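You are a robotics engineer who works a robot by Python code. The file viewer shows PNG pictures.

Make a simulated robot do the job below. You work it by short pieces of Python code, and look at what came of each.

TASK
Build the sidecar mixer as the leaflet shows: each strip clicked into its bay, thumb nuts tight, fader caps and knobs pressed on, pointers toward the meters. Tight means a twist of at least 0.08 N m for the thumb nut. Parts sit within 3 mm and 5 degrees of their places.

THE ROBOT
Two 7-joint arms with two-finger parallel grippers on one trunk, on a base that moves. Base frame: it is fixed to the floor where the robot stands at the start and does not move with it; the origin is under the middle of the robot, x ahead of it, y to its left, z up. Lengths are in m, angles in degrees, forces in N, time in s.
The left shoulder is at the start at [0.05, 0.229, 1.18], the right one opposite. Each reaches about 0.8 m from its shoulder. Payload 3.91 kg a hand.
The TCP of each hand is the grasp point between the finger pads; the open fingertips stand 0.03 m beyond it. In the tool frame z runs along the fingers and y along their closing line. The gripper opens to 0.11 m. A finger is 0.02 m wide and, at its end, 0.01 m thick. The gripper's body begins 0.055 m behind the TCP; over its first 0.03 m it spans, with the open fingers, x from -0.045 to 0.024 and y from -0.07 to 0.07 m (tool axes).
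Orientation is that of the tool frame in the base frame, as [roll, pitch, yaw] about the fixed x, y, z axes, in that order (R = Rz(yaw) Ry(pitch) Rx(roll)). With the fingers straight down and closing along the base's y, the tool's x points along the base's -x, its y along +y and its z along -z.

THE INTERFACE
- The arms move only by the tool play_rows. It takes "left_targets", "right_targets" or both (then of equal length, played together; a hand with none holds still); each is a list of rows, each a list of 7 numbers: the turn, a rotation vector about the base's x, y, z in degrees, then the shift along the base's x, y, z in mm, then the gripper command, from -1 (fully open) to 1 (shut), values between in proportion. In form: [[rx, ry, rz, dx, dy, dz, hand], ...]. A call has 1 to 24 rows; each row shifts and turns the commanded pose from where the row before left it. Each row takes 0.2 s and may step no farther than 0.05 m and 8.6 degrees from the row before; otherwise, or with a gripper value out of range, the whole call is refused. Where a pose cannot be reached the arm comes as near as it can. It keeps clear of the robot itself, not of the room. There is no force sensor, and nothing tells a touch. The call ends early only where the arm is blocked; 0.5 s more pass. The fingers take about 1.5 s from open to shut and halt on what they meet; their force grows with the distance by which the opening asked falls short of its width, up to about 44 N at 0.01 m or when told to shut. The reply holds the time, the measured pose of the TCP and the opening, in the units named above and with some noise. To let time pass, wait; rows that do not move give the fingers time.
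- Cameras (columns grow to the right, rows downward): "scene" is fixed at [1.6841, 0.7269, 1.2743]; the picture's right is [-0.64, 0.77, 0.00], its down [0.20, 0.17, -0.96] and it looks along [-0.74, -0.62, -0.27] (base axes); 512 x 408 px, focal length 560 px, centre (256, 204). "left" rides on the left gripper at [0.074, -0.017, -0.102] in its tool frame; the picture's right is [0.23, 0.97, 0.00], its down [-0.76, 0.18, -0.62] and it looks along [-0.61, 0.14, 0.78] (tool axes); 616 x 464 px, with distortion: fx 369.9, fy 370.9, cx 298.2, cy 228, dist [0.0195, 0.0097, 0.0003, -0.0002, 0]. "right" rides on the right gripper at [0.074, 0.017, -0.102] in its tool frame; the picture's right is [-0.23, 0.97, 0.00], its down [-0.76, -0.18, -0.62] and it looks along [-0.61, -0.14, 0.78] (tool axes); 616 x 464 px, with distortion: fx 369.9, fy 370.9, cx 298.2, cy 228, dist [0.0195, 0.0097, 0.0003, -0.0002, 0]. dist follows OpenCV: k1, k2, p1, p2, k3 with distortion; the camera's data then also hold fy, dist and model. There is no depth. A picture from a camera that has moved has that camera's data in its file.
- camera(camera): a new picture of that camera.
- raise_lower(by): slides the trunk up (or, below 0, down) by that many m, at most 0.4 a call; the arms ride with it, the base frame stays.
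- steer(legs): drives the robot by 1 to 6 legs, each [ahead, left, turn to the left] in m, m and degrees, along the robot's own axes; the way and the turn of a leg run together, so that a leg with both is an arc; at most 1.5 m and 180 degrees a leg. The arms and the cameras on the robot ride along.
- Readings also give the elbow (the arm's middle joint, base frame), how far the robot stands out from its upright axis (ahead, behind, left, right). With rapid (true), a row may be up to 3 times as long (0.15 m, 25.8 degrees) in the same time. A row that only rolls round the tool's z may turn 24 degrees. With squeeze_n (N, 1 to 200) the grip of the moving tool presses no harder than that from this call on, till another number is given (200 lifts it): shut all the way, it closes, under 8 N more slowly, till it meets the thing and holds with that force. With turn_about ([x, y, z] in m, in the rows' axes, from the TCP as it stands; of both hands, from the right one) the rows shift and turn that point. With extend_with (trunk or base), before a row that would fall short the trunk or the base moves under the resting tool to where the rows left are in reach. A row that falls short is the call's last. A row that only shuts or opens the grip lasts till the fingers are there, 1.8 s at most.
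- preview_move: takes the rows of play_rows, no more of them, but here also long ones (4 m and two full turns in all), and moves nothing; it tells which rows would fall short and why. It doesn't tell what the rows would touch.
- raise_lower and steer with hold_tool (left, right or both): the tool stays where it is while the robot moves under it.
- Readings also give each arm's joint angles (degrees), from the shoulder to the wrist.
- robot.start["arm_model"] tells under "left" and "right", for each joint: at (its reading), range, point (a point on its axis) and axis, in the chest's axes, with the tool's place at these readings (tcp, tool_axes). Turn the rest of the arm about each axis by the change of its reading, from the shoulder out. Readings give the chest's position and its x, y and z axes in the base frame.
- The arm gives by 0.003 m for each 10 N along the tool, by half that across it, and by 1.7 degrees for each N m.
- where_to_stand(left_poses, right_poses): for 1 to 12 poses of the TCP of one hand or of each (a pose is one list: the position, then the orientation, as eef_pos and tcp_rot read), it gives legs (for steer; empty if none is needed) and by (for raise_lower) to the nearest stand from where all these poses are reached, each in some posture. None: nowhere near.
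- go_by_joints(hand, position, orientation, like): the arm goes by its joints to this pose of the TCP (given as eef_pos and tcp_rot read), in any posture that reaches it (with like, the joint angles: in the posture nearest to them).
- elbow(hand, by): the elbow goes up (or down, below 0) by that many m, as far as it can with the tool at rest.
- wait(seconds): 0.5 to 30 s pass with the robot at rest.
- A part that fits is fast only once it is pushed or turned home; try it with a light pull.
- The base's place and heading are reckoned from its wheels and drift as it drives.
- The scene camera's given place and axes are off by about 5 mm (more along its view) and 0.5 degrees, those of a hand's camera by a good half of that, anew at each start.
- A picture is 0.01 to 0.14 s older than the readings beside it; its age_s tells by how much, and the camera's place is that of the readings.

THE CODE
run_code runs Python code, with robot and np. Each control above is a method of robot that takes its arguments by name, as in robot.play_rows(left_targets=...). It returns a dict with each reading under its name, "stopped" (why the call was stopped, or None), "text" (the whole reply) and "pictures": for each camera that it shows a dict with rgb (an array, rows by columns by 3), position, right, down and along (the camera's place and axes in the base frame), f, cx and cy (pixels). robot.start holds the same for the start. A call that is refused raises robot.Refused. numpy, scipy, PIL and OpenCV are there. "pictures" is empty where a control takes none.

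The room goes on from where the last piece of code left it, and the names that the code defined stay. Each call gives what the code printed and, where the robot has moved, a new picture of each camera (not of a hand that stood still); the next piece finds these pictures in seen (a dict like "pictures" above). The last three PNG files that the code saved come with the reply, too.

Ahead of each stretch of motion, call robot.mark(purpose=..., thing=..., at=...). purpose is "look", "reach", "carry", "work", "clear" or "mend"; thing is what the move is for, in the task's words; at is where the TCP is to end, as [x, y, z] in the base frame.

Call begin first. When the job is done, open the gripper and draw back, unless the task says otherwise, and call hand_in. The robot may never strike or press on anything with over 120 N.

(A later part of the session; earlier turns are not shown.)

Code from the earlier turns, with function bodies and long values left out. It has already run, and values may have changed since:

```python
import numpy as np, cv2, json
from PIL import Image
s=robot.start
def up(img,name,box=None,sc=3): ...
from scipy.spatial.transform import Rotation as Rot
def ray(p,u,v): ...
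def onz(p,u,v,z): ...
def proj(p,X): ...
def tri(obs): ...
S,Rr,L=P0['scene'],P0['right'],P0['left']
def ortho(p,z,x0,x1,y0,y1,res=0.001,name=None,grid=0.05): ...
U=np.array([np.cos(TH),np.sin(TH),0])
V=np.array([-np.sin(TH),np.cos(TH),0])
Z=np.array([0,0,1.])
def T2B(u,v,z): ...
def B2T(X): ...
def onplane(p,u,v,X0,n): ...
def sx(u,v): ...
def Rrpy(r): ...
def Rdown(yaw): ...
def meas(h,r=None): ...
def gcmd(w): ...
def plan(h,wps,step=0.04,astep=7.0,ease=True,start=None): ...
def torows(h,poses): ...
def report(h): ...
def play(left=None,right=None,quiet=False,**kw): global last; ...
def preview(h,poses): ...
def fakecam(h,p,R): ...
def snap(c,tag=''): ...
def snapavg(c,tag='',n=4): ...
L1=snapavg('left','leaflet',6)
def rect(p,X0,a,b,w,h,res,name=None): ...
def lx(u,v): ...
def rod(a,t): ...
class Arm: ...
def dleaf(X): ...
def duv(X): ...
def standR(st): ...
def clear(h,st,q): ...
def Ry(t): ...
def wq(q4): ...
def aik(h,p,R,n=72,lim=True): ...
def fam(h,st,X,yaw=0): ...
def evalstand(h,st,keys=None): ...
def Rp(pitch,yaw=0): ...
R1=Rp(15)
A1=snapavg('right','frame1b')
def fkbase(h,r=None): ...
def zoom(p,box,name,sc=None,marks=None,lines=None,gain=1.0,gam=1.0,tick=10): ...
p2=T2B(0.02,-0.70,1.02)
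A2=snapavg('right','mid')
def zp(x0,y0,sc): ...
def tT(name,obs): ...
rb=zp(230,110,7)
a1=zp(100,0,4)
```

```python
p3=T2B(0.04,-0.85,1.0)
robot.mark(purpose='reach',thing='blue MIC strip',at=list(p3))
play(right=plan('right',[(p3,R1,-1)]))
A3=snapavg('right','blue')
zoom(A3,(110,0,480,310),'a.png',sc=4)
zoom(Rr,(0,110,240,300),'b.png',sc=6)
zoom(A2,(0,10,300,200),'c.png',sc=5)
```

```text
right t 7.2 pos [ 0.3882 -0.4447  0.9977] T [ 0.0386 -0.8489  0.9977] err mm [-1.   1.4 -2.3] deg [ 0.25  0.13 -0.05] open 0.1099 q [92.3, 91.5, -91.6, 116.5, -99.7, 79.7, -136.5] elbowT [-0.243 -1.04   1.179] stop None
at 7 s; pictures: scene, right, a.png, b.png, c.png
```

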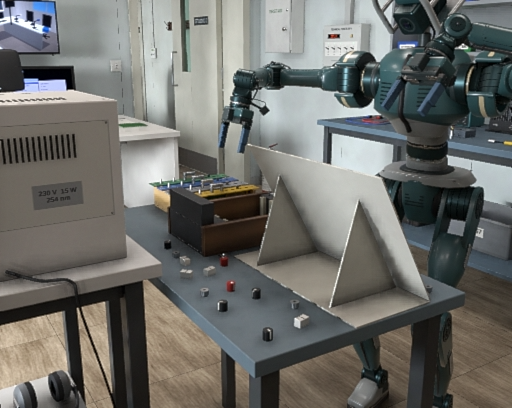

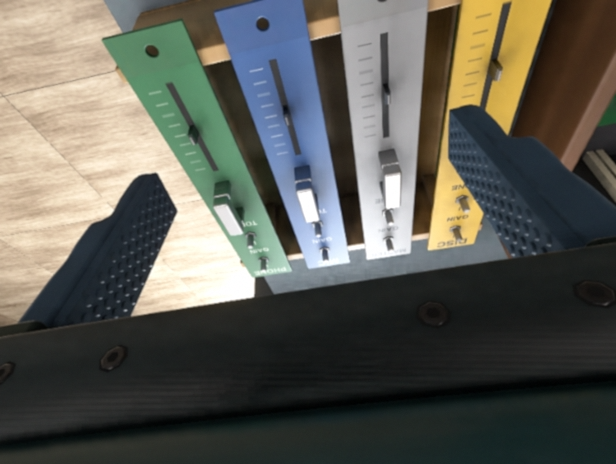

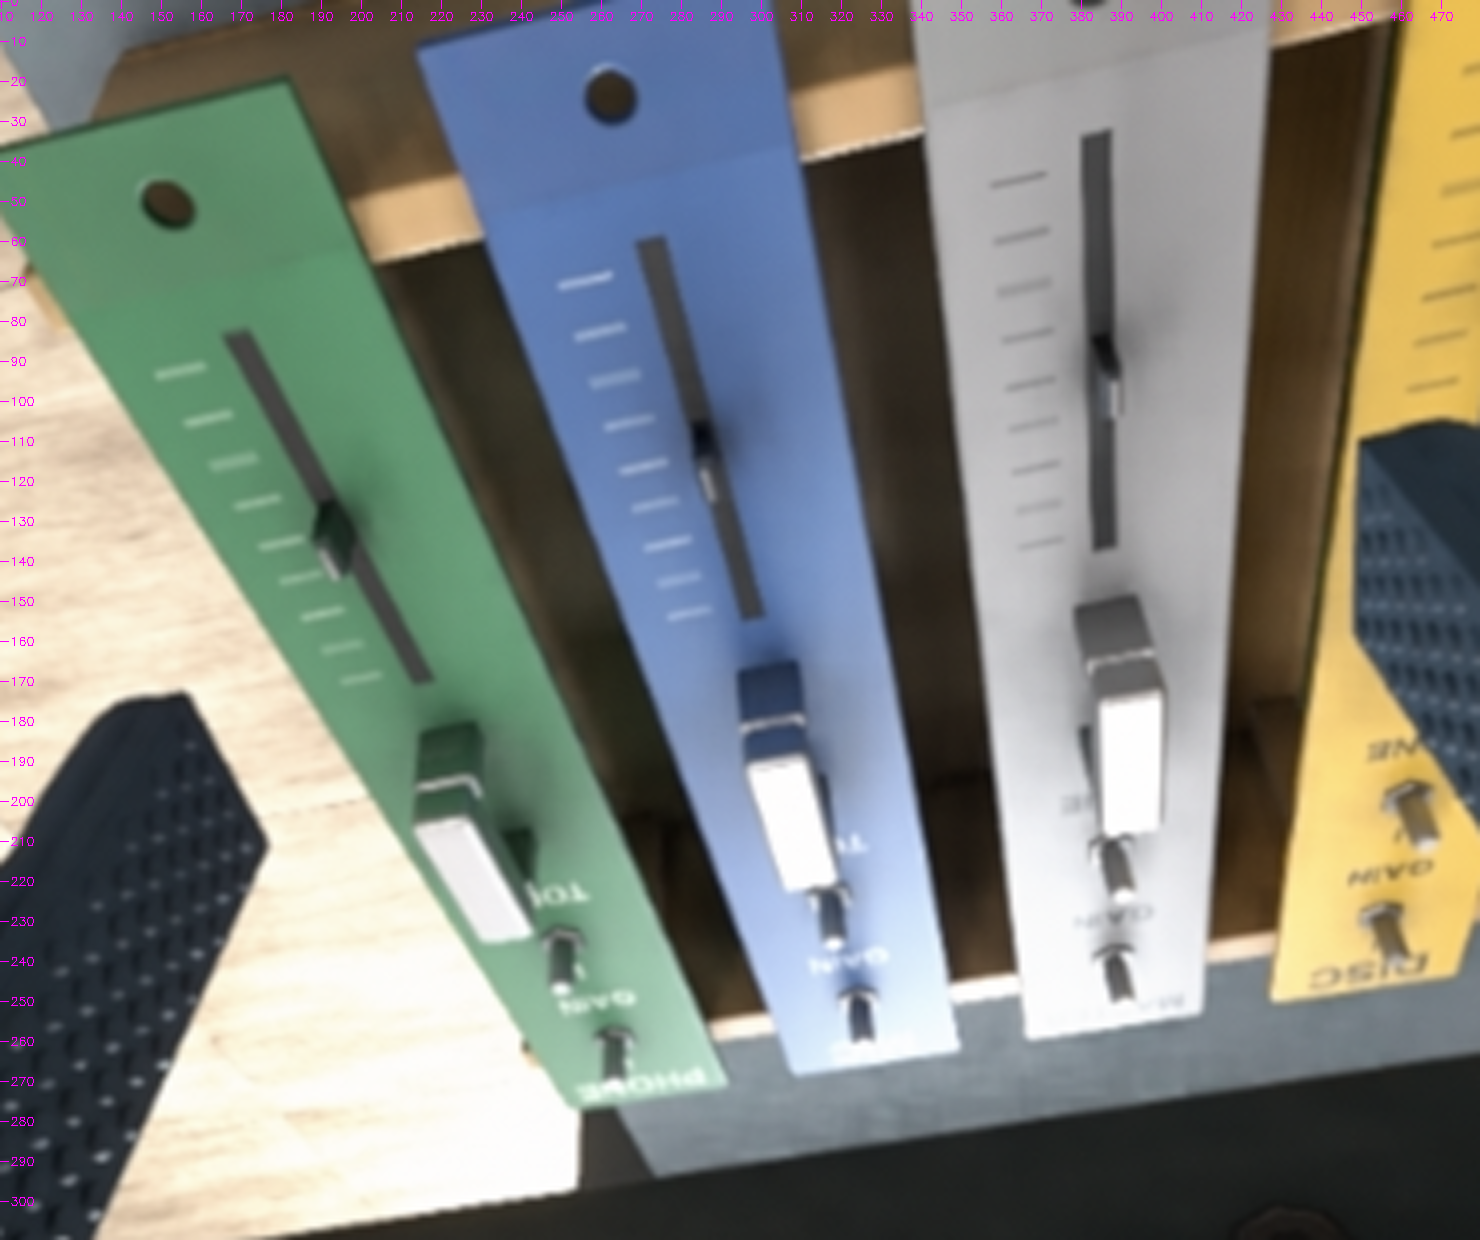

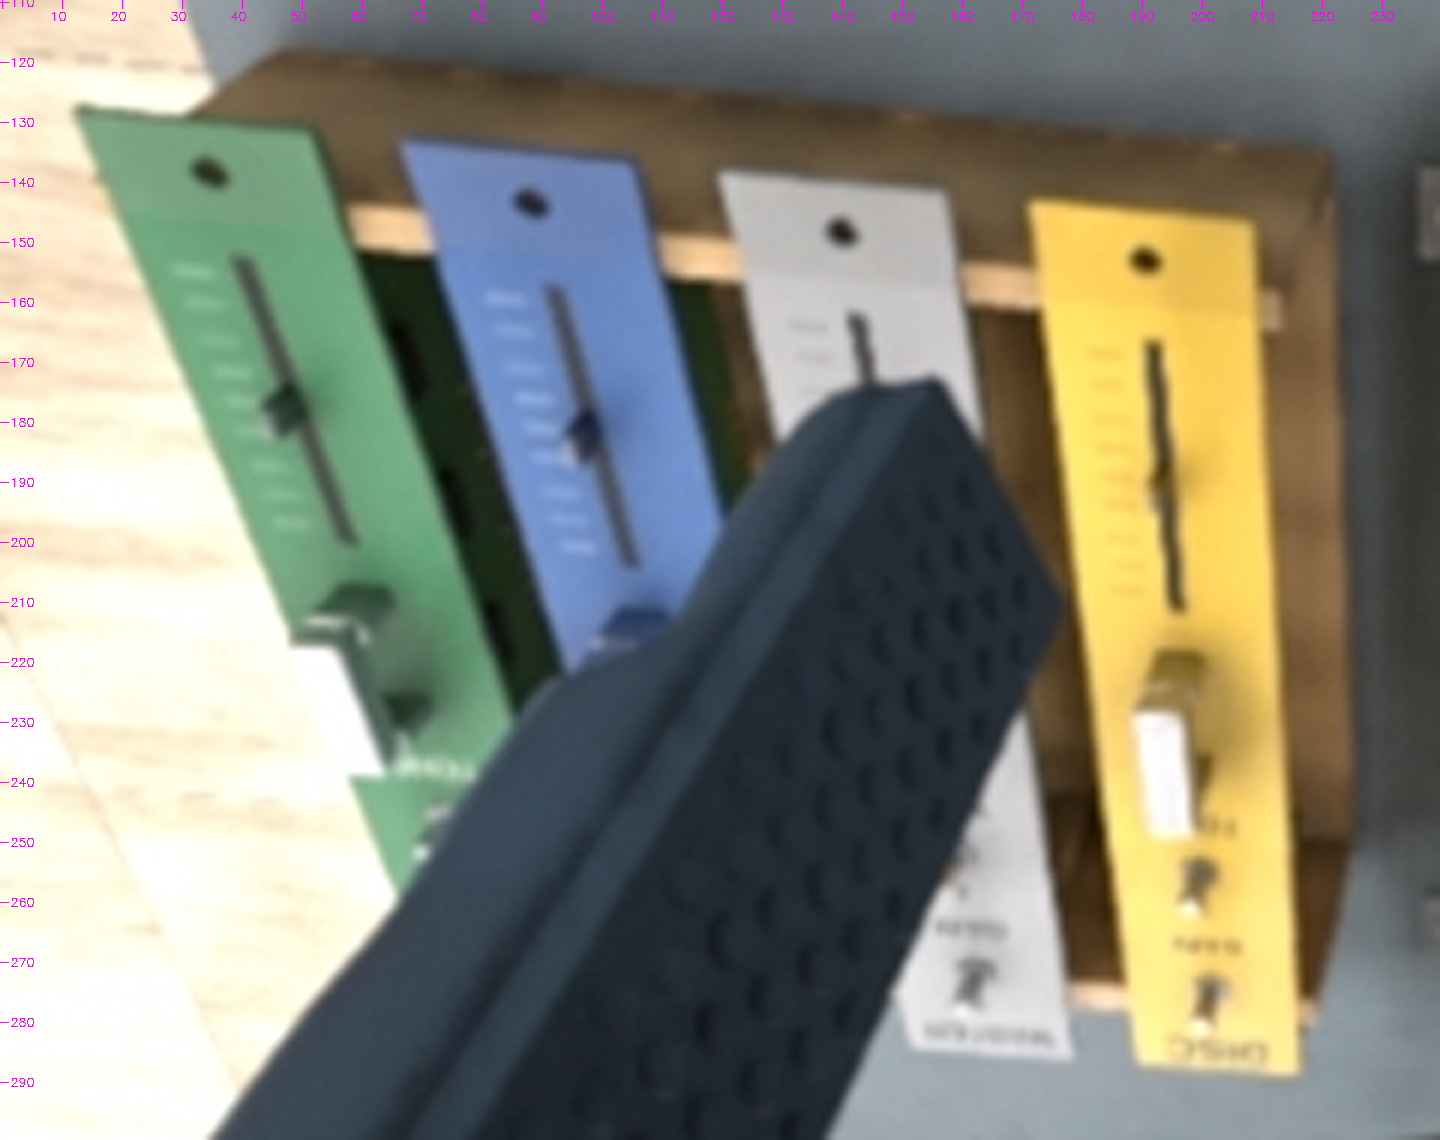

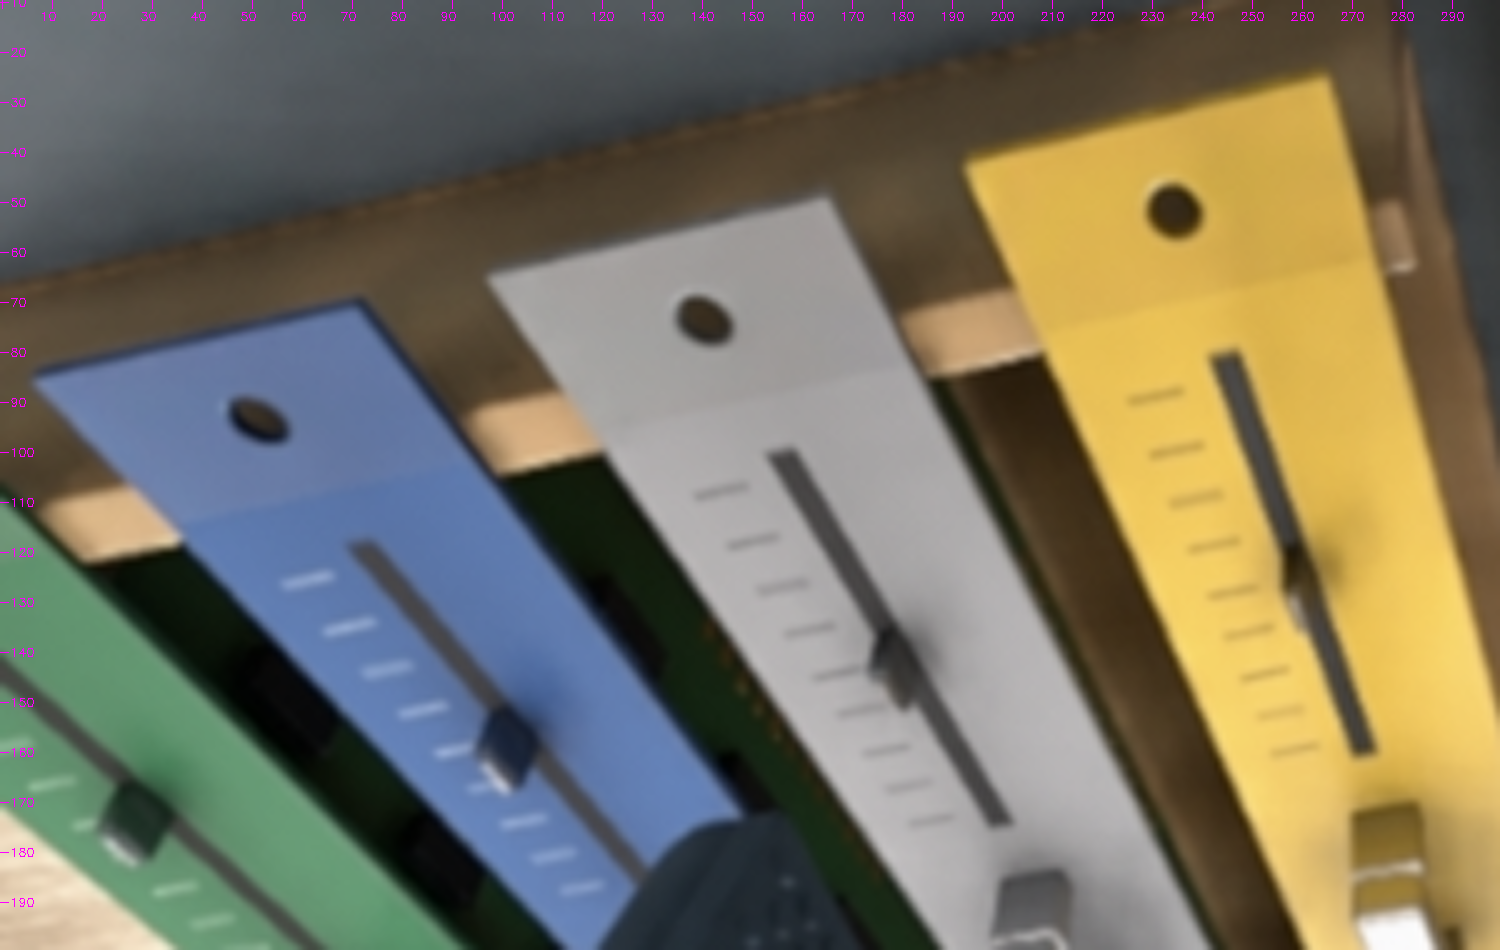

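```python
from scipy.optimize import least_squares
RTB=np.array([U,V,Z])  # base->table rotation
def camT_(p): return B2T(p['position']),RTB@np.array([p['right'],p['down'],p['along']]).T
def orth(M): u,_,vt=np.linalg.svd(M);return u@vt
KI=dict(f=369.9,fy=370.9,cx=298.2,cy=228.0,dist=np.array([0.0195,0.0097,0.0003,-0.0002,0]))
def mk(c,R,rgb=None): return dict(KI,position=c,right=R[:,0],down=R[:,1],along=R[:,2],rgb=rgb)
def adj(c,R,d): return c+R@d[:3],R@Rot.from_rotvec(d[3:]).as_matrix()
OBS=[]
def ob(view,z,obj,**kw):
    for k,v in kw.items(): OBS.append((view,obj,k,np.array(z(*v))))
z=zp(110,0,4)
ob('A3',z,'green',hole=(168,205),nL=(289,77),s0=(237,333),s1=(424,682),hnR=(416,824),hnL=(467,817),hfR=(482,942),hfL=(531,937),fR=(573,1109),fL=(728,1085),tone=(562,989),gain=(613,1083),lev=(329,567))
ob('A3',z,'blue',hole=(611,97),nR=(417,48),s0=(651,240),s1=(753,618),hnR=(748,765),hnL=(805,757),hfR=(786,891),hfL=(838,885),fR=(793,1075),fL=(960,1049),tone=(833,943),lev=(707,486))
ob('A3',z,'grey',s0=(1096,133),s1=(1105,549),hnR=(1100,703),hnL=(1161,696),hfR=(1104,836),hfL=(1158,830),fR=(1027,1039),fL=(1202,1013),tone=(1124,897),lev=(1116,398))
ob('A3',z,'yellow',fR=(1271,1001),fL=(1457,974),tone=(1427,845))
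z=zp(0,10,5)
ob('A2',z,'blue',hole=(259,420),nR=(34,382),nL=(358,304),s0=(361,543),lev=(492,777))
ob('A2',z,'grey',hole=(705,320),nR=(487,280),nL=(829,199),s0=(780,451),s1=(1001,826))
ob('A2',z,'yellow',hole=(1174,211),nR=(965,165),nL=(1329,77),s0=(1225,354),s1=(1365,755))
z=zp(170,150,8)
ob('A2',z,'grey',hnR=(222,456),hnL=(312,443),hfR=(360,665),hfL=(443,655),fR=(550,980),fL=(840,934),tone=(511,750),gain=(619,926))
ob('A2',z,'yellow',hnR=(810,348),hnL=(908,334),hfR=(900,573),hfL=(990,558),fR=(956,914),fL=(1266,868),tone=(1002,665),gain=(1070,855))
ob('A2',z,'blue',fR=(150,1040),fL=(432,994),tone=(38,829),gain=(184,997))
z=zp(0,60,4)
ob('A1',z,'yellow',hole=(81,172),nL=(157,82),s0=(170,268),s1=(428,539),fR=(688,899),fL=(827,875),gain=(700,873),lev=(286,446))
ob('A1',z,'grey',s1=(163,588),hnR=(144,712),hnL=(168,707),fL=(632,904));ob('A1',z,'blue',tone=(172,868))
z=zp(0,110,6)
ob('Rr',z,'green',hole=(210,172),nR=(76,110),nL=(312,134),s0=(241,257),s1=(349,545))
ob('Rr',z,'blue',hole=(531,203),nR=(400,143),nL=(636,163),s0=(553,286),s1=(631,569))
ob('Rr',z,'grey',hole=(842,232),nR=(719,173),nL=(946,192),s0=(856,314),fR=(912,1047),fL=(1074,1059))
ob('Rr',z,'yellow',hole=(1146,261),nR=(1030,203),nL=(1254,222),s0=(1153,341),s1=(1178,611),hnR=(1135,711),hnL=(1183,714),hfR=(1150,836),hfL=(1195,838),fR=(1136,1065),fL=(1300,1075),tone=(1190,907),gain=(1201,1025))
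z=zp(100,0,4)
ob('A1',z,'F',st1=(1219,168),st2=(904,241),st3=(606,310),st4=(326,376),lnR4=(104,168),lnL4=(384,98),lfR4=(164,267),lfL4=(426,202),lnR3=(398,94),lnL3=(695,22),lfR3=(441,202),lfL3=(722,131),lfR2=(735,128),lfL2=(1031,55),lfR1=(1047,51),r0R=(245,428),r0L=(1353,174),gnR4=(371,451),gnL4=(431,437),gnR3=(622,396),gnL3=(684,382),gnR2=(882,338),gnL2=(947,323),gnR1=(1157,277),gnL1=(1228,261))
z=zp(230,170,7)
ob('A1',z,'F',gfR4=(258,596),gfL4=(323,584),gfR3=(540,549),gfL3=(607,538),gfR2=(830,503),gfL2=(899,491),gfR1=(1128,455),gfL1=(1202,441),r1R=(158,638),r1L=(1325,453),r2R=(224,756),r2L=(1318,591),voR=(312,774),viR=(720,711),viL=(798,702),voL=(1226,638),gb4=(281,262),gb3=(540,215),gb2=(812,165),gb1=(1086,118))
z=zp(360,0,6)
ob('A2',z,'F',st4=(355,221),st3=(867,98),lfR4=(97,46),r0R=(80,341),gnR4=(250,388),gnL4=(361,362),gnR3=(693,288),gnL3=(810,260),gnR2=(1167,177),gnL2=(1293,147))
z=zp(360,160,8)
ob('A2',z,'F',gfR4=(310,578),gfL4=(396,565),gfR3=(664,520),gfL3=(755,506),r1R=(175,636),r2R=(182,783),voR=(312,803),viR=(820,724),viL=(920,710),gb4=(255,198),gb3=(580,136))
z=zp(230,110,7)
ob('Rr',z,'F',lnR4=(209,234),lnL4=(456,259),lfR4=(206,319),lfL4=(449,342),lnR3=(467,260),lnL3=(711,286),lfR3=(460,343),lfL3=(703,366),lfR2=(713,367),lfL2=(952,388),lnL1=(1219,325),lfL1=(1188,408),lfR1=(961,388),r0R=(197,457),r0L=(1156,540),gnR4=(289,510),gnL4=(345,515),gnR3=(524,529),gnL3=(580,533),gnR2=(761,551),gnL2=(819,555),gnR1=(995,571),gnL1=(1053,576),gfR4=(245,1197),gfL4=(291,1200),gfR3=(438,1208),gfL3=(482,1212),gfR2=(628,1221),gfL2=(676,1221),gb4=(285,1004),gb3=(466,1015),gb2=(641,1029),gb1=(816,1042))
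G=dict(xn=-.013,xf=.25,w=.023,s0=.02,s1=.09,h0=.105,h1=.145,hw=.005,hz=.022,t1=.18,t2=.22,tz=.012,lv=.055,lz=.012,
       pitch=.047,sz=.014,l0=-.03,l1=-.014,lw=.0225,r0=.015,r1=.23,r2=.26,W=.095,g0=.022,gy=.005,gz=-.005,g1=.226,gbx=.222,gbz=-.065,vo=.08,vi=.007,vz=.01)
def lp(obj,k,g):
    sg=1 if 'L' in k else -1
    if obj!='F':
        return {'hole':(0,0,0),'n':(g['xn'],sg*g['w'],0),'f':(g['xf'],sg*g['w'],0),'s0':(g['s0'],0,0),'s1':(g['s1'],0,0),'hn':(g['h0'],sg*g['hw'],g['hz']),'hf':(g['h1'],sg*g['hw'],g['hz']),'tone':(g['t1'],0,g['tz']),'gain':(g['t2'],0,g['tz']),'lev':(g['lv'],0,g['lz'])}[k.rstrip('LR')]
    if k[0] in 'rv':
        return {'r0':(g['r0'],sg*g['W'],0),'r1':(g['r1'],sg*g['W'],0),'r2':(g['r2'],sg*g['W'],0),'vo':(g['r2'],sg*g['vo'],g['vz']),'vi':(g['r2'],sg*g['vi'],g['vz'])}[k[:2]]
    y=(2.5-int(k[-1]))*g['pitch']
    return {'st':(0,y,g['sz']),'ln':(g['l0'],y+sg*g['lw'],0),'lf':(g['l1'],y+sg*g['lw'],0),'gn':(g['g0'],y+sg*g['gy'],g['gz']),'gf':(g['g1'],y+sg*g['gy'],g['gz']),'gb':(g['gbx'],y,g['gbz'])}[k[:2]]
def Rz(a): c,s_=np.cos(a),np.sin(a);return np.array([[c,-s_,0],[s_,c,0],[0,0,1]])
VIEWS={'Rr':Rr,'A1':A1,'A2':A2,'A3':A3}
objs=['yellow','grey','blue','green','F'];gk=list(G)
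x0=np.r_[[G[k] for k in gk],[.034,-.737,.874,0,.034,-.797,.874,0,.034,-.857,.874,0,.034,-.917,.874,0,.048,-.558,.87,0],np.zeros(6+6*len(VIEWS))]
def unpack(x):
    g=dict(zip(gk,x));n=len(gk);po={o:x[n+4*i:n+4*i+4] for i,o in enumerate(objs)};n+=20;m=x[n:n+6];n+=6
    cams={}
    for i,(k,p) in enumerate(VIEWS.items()):
        c,R=camT_(p);cams[k]=mk(*adj(c,orth(R),m+x[n+6*i:n+6*i+6]),p['rgb'])
    return g,po,m,cams,x[n:].reshape(-1,6)
def res(x):
    g,po,m,cams,d=unpack(x);r=[]
    for vw in VIEWS:
        o=[q for q in OBS if q[0]==vw]
        X=[po[q[1]][:3]+Rz(po[q[1]][3])@np.array(lp(q[1],q[2],g)) for q in o]
        r.append((proj(cams[vw],X)-np.array([q[3] for q in o])).ravel()/0.35)
    r+= [m/np.r_[[.003]*3,[.005]*3],(d/np.r_[[.001]*3,[.003]*3]).ravel()]
    return np.concatenate(r)
sol=least_squares(res,x0,loss='soft_l1',x_scale=0.01)
g,po,m,cams,d=unpack(sol.x);print('rms px',np.sqrt(np.mean(res(sol.x)[:2*len(OBS)]**2))*.35)
print({k:round(v*1000,1) for k,v in g.items()})
for o in po: print(o,po[o][:3],np.degrees(po[o][3]))
print('mount',m[:3]*1000,np.degrees(m[3:]));print(np.c_[d[:,:3]*1000,np.degrees(d[:,3:])])
```

```text
rms px 0.39960941293945196
{'xn': np.float64(-10.8), 'xf': np.float64(249.5), 'w': np.float64(22.4), 's0': np.float64(19.2), 's1': np.float64(91.0), 'h0': np.float64(102.8), 'h1': np.float64(140.1), 'hw': np.float64(5.0), 'hz': np.float64(24.2), 't1': np.float64(174.1), 't2': np.float64(217.1), 'tz': np.float64(13.8), 'lv': np.float64(52.5), 'lz': np.float64(12.0), 'pitch': np.float64(46.0), 'sz': np.float64(13.9), 'l0': np.float64(-30.6), 'l1': np.float64(-15.1), 'lw': np.float64(21.9), 'r0': np.float64(13.9), 'r1': np.float64(221.6), 'r2': np.float64(259.8), 'W': np.float64(92.8), 'g0': np.float64(24.8), 'gy': np.float64(5.7), 'gz':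 np.float64(-2.0), 'g1': np.float64(216.2), 'gbx': np.float64(211.8), 'gbz': np.float64(-66.6), 'vo': np.float64(76.6), 'vi': np.float64(6.6), 'vz': np.float64(6.7)}
yellow [ 0.0334 -0.7358  0.8782] -0.9504696726323623
grey [ 0.0323 -0.7979  0.8783] -0.9530398100550568
blue [ 0.0313 -0.8597  0.8783] -0.9773199185204555
green [ 0.0304 -0.9216  0.8782] -1.024290869025577
F [ 0.0468 -0.5589  0.8759] -0.9433506055703895
mount [1.0007 0.8763 1.8029] [-0.0196 -0.1559 -0.291 ]
[[ 0.2345 -0.5598  0.2731  0.007   0.1486  0.0148]
 [ 0.1271  0.552  -0.5853  0.1041 -0.0621  0.0043]
 [-0.0922  0.4555 -0.1612  0.0403 -0.0905 -0.0451]
 [-0.159  -0.3329  0.6983 -0.2539 -0.0234 -0.0511]]
at 7 s; pictures: none, as the robot has not moved
```

```python
G=dict(g);PO={k:v.copy() for k,v in po.items()};CAMS=cams
# nominal mount in the tool frame, averaged from the readings
def mount_obs(p,h):
    pp,R=p['meas'] if 'meas' in p else meas(h,s)
    return R.inv().apply(p['position']-pp),R.inv().as_matrix()@np.array([p['right'],p['down'],p['along']]).T
for p in (Rr,A1,A2,A3):
    c,R=mount_obs(p,'right');print(c,np.degrees(Rot.from_matrix(orth(R)).as_rotvec()))
MN={'right':(np.array([0.074,0.017,-0.102]),orth(np.mean([mount_obs(p,'right')[1] for p in (Rr,A1,A2,A3)],0))),
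    'left':(np.array([0.074,-0.017,-0.102]),orth(np.mean([mount_obs(p,'left')[1] for p in (L,L1)],0)))}
print(MN)
tips=np.array([[.01,-.055,.03],[-.01,-.055,.03],[.01,.055,.03],[-.01,.055,.03]])
z=zp(110,0,4);tobs=np.array([z(187,693),z(269,846),z(1360,441),z(1356,634)]);print(tobs)
print(proj(mk(*MN['right']),tips));print(proj(mk(*adj(*MN['right'],m)),tips))
for nm,cam in(('nom',mk(*MN['right'])),('adj',mk(*adj(*MN['right'],m)))):
    print(nm,[ (onplane(cam,*q,t,np.array([0,1.,0]))*1000).round(1).tolist() for q,t in zip(tobs,tips)],[ (onz(cam,*q,0.03)*1000).round(1).tolist() for q in tobs])
print('leaflet corner',onz(CAMS['A1'],467.9,22.1,0.806),onz(CAMS['Rr'],*rb(1250,505),0.806))
zoom(A3,(90,160,200,290),'a.png',sc=8,gam=0.6,marks=proj(mk(*MN['right']),tips))
zoom(A1,(430,90,560,240),'b.png',sc=8,gam=0.7,marks=proj(mk(*MN['right']),tips))
```

```text
[ 0.0744  0.0151 -0.1046] [-27.2654 -34.5329  98.772 ]
[ 0.0726  0.0157 -0.1038] [-27.352  -34.4066  98.739 ]
[ 0.0737  0.0178 -0.1036] [-27.4342 -34.5247  98.7506]
[ 0.0724  0.0162 -0.1046] [-27.3027 -34.3708  98.7338]
{'right': (array([ 0.074,  0.017, -0.102]), array([[-0.2269, -0.7626, -0.6058],
       [ 0.9739, -0.1775, -0.1413],
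       [ 0.0002, -0.622 ,  0.783 ]])), 'left': (array([ 0.074, -0.017, -0.102]), array([[ 0.2263, -0.7621, -0.6067],
       [ 0.9741,  0.177 ,  0.1411],
       [-0.0002, -0.6229,  0.7823]]))}
[[156.375 172.875]
 [176.875 211.125]
 [449.625 109.875]
 [448.625 158.125]]
[[162.767  177.8835]
 [183.1236 216.104 ]
 [438.2738 118.9077]
 [438.0255 166.0352]]
[[160.0664 174.3251]
 [180.7374 213.2522]
 [439.1534 115.4714]
 [438.7145 163.568 ]]
nom [[14.0, -55.0, 27.4], [-5.2, -55.0, 27.2], [18.3, 55.0, 17.6], [0.5, 55.0, 17.3]] [[12.7, -56.5, 30.0], [-6.9, -56.5, 30.0], [12.5, 59.0, 30.0], [-7.3, 59.0, 30.0]]
adj [[11.9, -55.0, 28.0], [-7.3, -55.0, 27.9], [16.6, 55.0, 18.5], [-1.1, 55.0, 18.1]] [[10.9, -56.1, 30.0], [-8.6, -56.2, 30.0], [11.3, 58.6, 30.0], [-8.4, 58.7, 30.0]]
leaflet corner [ 0.0927 -0.4228  0.806 ] [ 0.0935 -0.4235  0.806 ]
at 7 s; pictures: a.png, b.png
```

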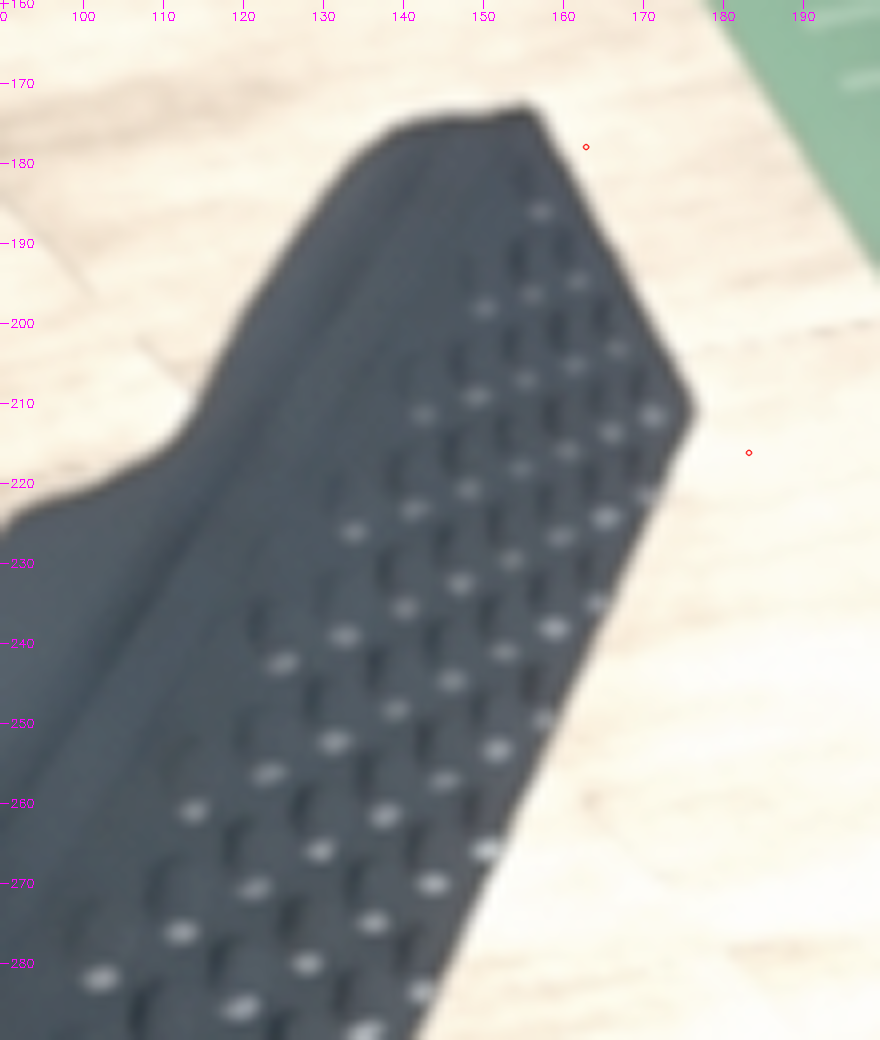

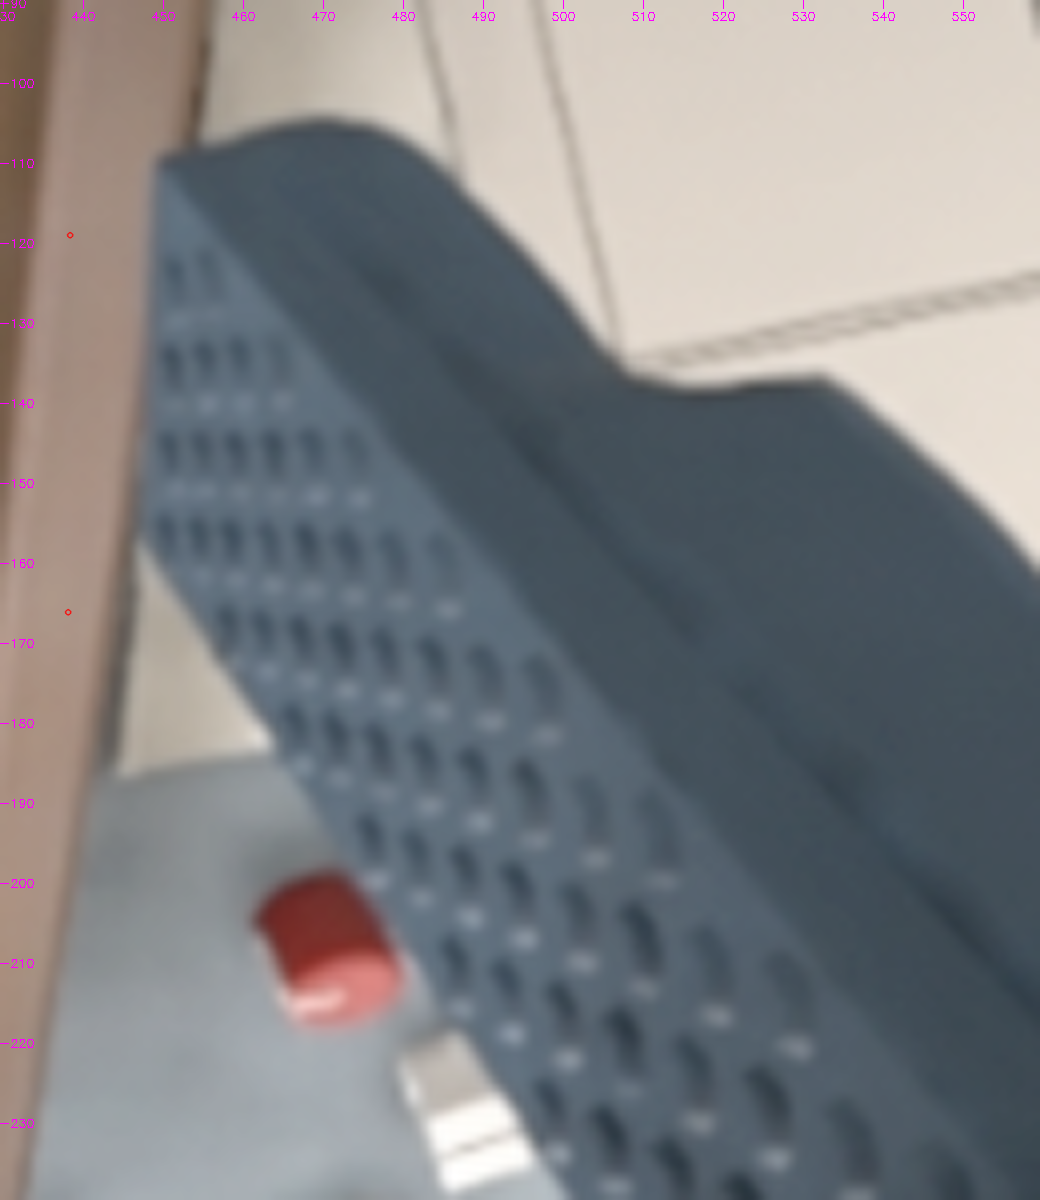

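```python
from scipy.ndimage import map_coordinates,gaussian_filter
BODY={'right':np.array([[0,322],[616,232],[616,464],[0,464]]),'left':np.array([[0,228],[616,330],[616,464],[0,464]])}
def bodymask(h,uv):
    a,b=BODY[h][:2];return uv[:,1]<a[1]+(b[1]-a[1])*uv[:,0]/616-3
def box(lo,hi,R=np.eye(3),t=np.zeros(3)): return (np.array(lo,float),np.array(hi,float),R,np.array(t,float))
def hidden(c,X,boxes,eps=0.0025):
    out=np.zeros(len(X),bool);D=X-c;n=np.linalg.norm(D,axis=1);D=D/n[:,None]
    for lo,hi,R,t in boxes:
        o=R.T@(c-t);d=D@R;d=np.where(np.abs(d)<1e-9,1e-9,d)
        t0=(lo-o)/d;t1=(hi-o)/d;tn=np.minimum(t0,t1).max(1);tf=np.maximum(t0,t1).min(1)
        out|=(tn<tf)&(tf>0)&(tn<n-eps)
    return out
def toolfromcam(h,cam):
    c=cam['position'];R=np.array([cam['right'],cam['down'],cam['along']]).T;mc,mR=MT[h];Rt=R@mR.T;return c-Rt@mc,Rt
def camfromtool(h,p,R,rgb=None): mc,mR=MT[h];return mk(p+R@mc,R@mR,rgb)
def fingerboxes(h,cam,w):
    p,R=toolfromcam(h,cam);return [box([-.012,w/2-.001,-.06],[.012,w/2+.015,.032],R,p),box([-.012,-w/2-.015,-.06],[.012,-w/2+.001,.032],R,p),box([-.013,w/2,-.06],[.013,w/2+.021,.012],R,p),box([-.013,-w/2-.021,-.06],[.013,-w/2,.012],R,p)]
c_,R_=adj(*MN['right'],m);MT={'right':(c_-np.array([.0013,.00125,0]),R_),'left':MN['left']}
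MC={'right':m.copy(),'left':np.zeros(6)}   # correction of the reported camera place
def strip_segs(g):
    w=g['w'];S_=[]
    for y in(w,-w): S_.append(((g['xn'],y,0),(g['xf'],y,0)))
    S_+=[((g['xn'],-w,0),(g['xn'],w,0)),((g['xf'],-w,0),(g['xf'],w,0))]
    for sg in(1,-1):
        S_+=[((g['s0'],sg*g['sw'],0),(g['lv']-.006,sg*g['sw'],0)),((g['lv']+.018,sg*g['sw'],0),(g['s1'],sg*g['sw'],0)),((g['h0'],sg*g['hw'],g['hz']),(g['h1'],sg*g['hw'],g['hz']))]
    S_+=[((g[k],-g['hw'],g['hz']),(g[k],g['hw'],g['hz'])) for k in('h0','h1')]
    S_+=[((g[k],-g['sw']*.8,0),(g[k],g['sw']*.8,0)) for k in('s0','s1')]
    S_+=[((g['hp'],-g['hw']*.8,0),(g['hp'],g['hw']*.8,0))]
    a=np.linspace(0,2*np.pi,9);C=np.c_[np.cos(a),np.sin(a),0*a]*g['hr']
    S_+=list(zip(C[:-1],C[1:]))
    return np.array(S_,float)
def strip_boxes(g,R,t):
    return [box([g['xn'],-g['w'],-.002],[g['xf'],g['w'],-.0003],R,t),box([g['h0'],-g['hw'],0.0005],[g['h1'],g['hw'],g['hz']-.0003],R,t),box([.016,-.001,-.062],[.22,.001,-.002],R,t)]+[box([g[k]-.004,-.004,.0005],[g[k]+.004,.004,.014],R,t) for k in('t1','t2','lv')]
def frame_segs(g):
    S_=[];W=g['W']
    S_+=[((g['r0'],-W,0),(g['r0'],W,0)),((g['r1'],-W,0),(g['r1'],W,0)),((g['r2'],-W,0),(g['r2'],W,0))]
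    for i in range(4):
        y=(1.5-i)*g['pitch'];a,b=y-g['lw'],y+g['lw']
        S_+=[((g['l0'],a,0),(g['l0'],b,0)),((g['l1'],a,0),(g['l1'],b,0)),((g['l0'],a,0),(g['l1'],a,0)),((g['l0'],b,0),(g['l1'],b,0))]
    for sg in(1,-1):
        S_+=[((g['r2'],sg*g['vo'],g['vz']),(g['r2'],sg*g['vi'],g['vz'])),((g['r2'],sg*g['vo'],g['vt']),(g['r2'],sg*g['vi'],g['vt']))]+[((g['r2'],sg*g[k],g['vz']),(g['r2'],sg*g[k],g['vt'])) for k in('vo','vi')]
        S_+=[((g['c0'],sg*g[k],g['cz']),(g['r2'],sg*g[k],g['cz'])) for k in('ci','co')]
    S_+=[((g[k],-W,g['bz']),(g[k],W,g['bz'])) for k in('b0','b1')]
    return np.array(S_,float)
def frame_boxes(g,R,t):
    W=g['W'];return [box([g['c0'],g['ci']+.0003,-.07],[.3,g['co']-.0003,g['cz']-.0003],R,t),box([g['c0'],-g['co']+.0003,-.07],[.3,-g['ci']-.0003,g['cz']-.0003],R,t),box([-.032,-W,-.07],[g['r0']-.0003,W,-.0003],R,t),box([g['r1']+.0003,-W,-.07],[.3,W,-.0003],R,t),box([g['r2']+.0003,-W,0],[.3,W,.05],R,t)]+[box([-.003,(1.5-i)*g['pitch']-.003,0],[.003,(1.5-i)*g['pitch']+.003,.014],R,t) for i in range(4)]+[box([g['r0'],(1.5-i)*g['pitch']-.008,-.07],[g['g0']+.001,(1.5-i)*g['pitch']+.008,-.002],R,t) for i in range(4)]
G.update(sw=.0018,hp=.1028,hr=.0034,vt=.042,c0=-.033,cz=.004,ci=.094,co=.106,bz=-.065,b0=.045,b1=.175)
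def wire(cam,segs,boxes=(),n=12):
    out=[]
    for a,b in segs:
        X=a+np.linspace(0,1,n)[:,None]*(b-a);ok=~hidden(cam['position'],X,boxes)&((X-cam['position'])@cam['along']>0.02);uv=proj(cam,X)
        for i in range(n-1):
            if ok[i] and ok[i+1]: out.append(uv[i:i+2])
    return out
def pose4(p): return Rz(p[3]),p[:3]
def xf(S_,R,t): return S_@R.T+t
for nm,fn in(('A1','a.png'),('A2','b.png')):
    cam=CAMS[nm];R,t=pose4(PO['F']);bx=frame_boxes(G,R,t)+fingerboxes('right',cam,.113);sg=[xf(frame_segs(G),R,t)]
    for o in objs[:4]: bx+=strip_boxes(G,*pose4(PO[o]));sg.append(xf(strip_segs(G),*pose4(PO[o])))
    zoom(cam,(100,0,500,300) if nm=='A1' else (200,0,616,300),fn,sc=4,gam=.7,lines=wire(cam,np.vstack(sg),bx))
```

```text
at 7 s; pictures: a.png, b.png
```

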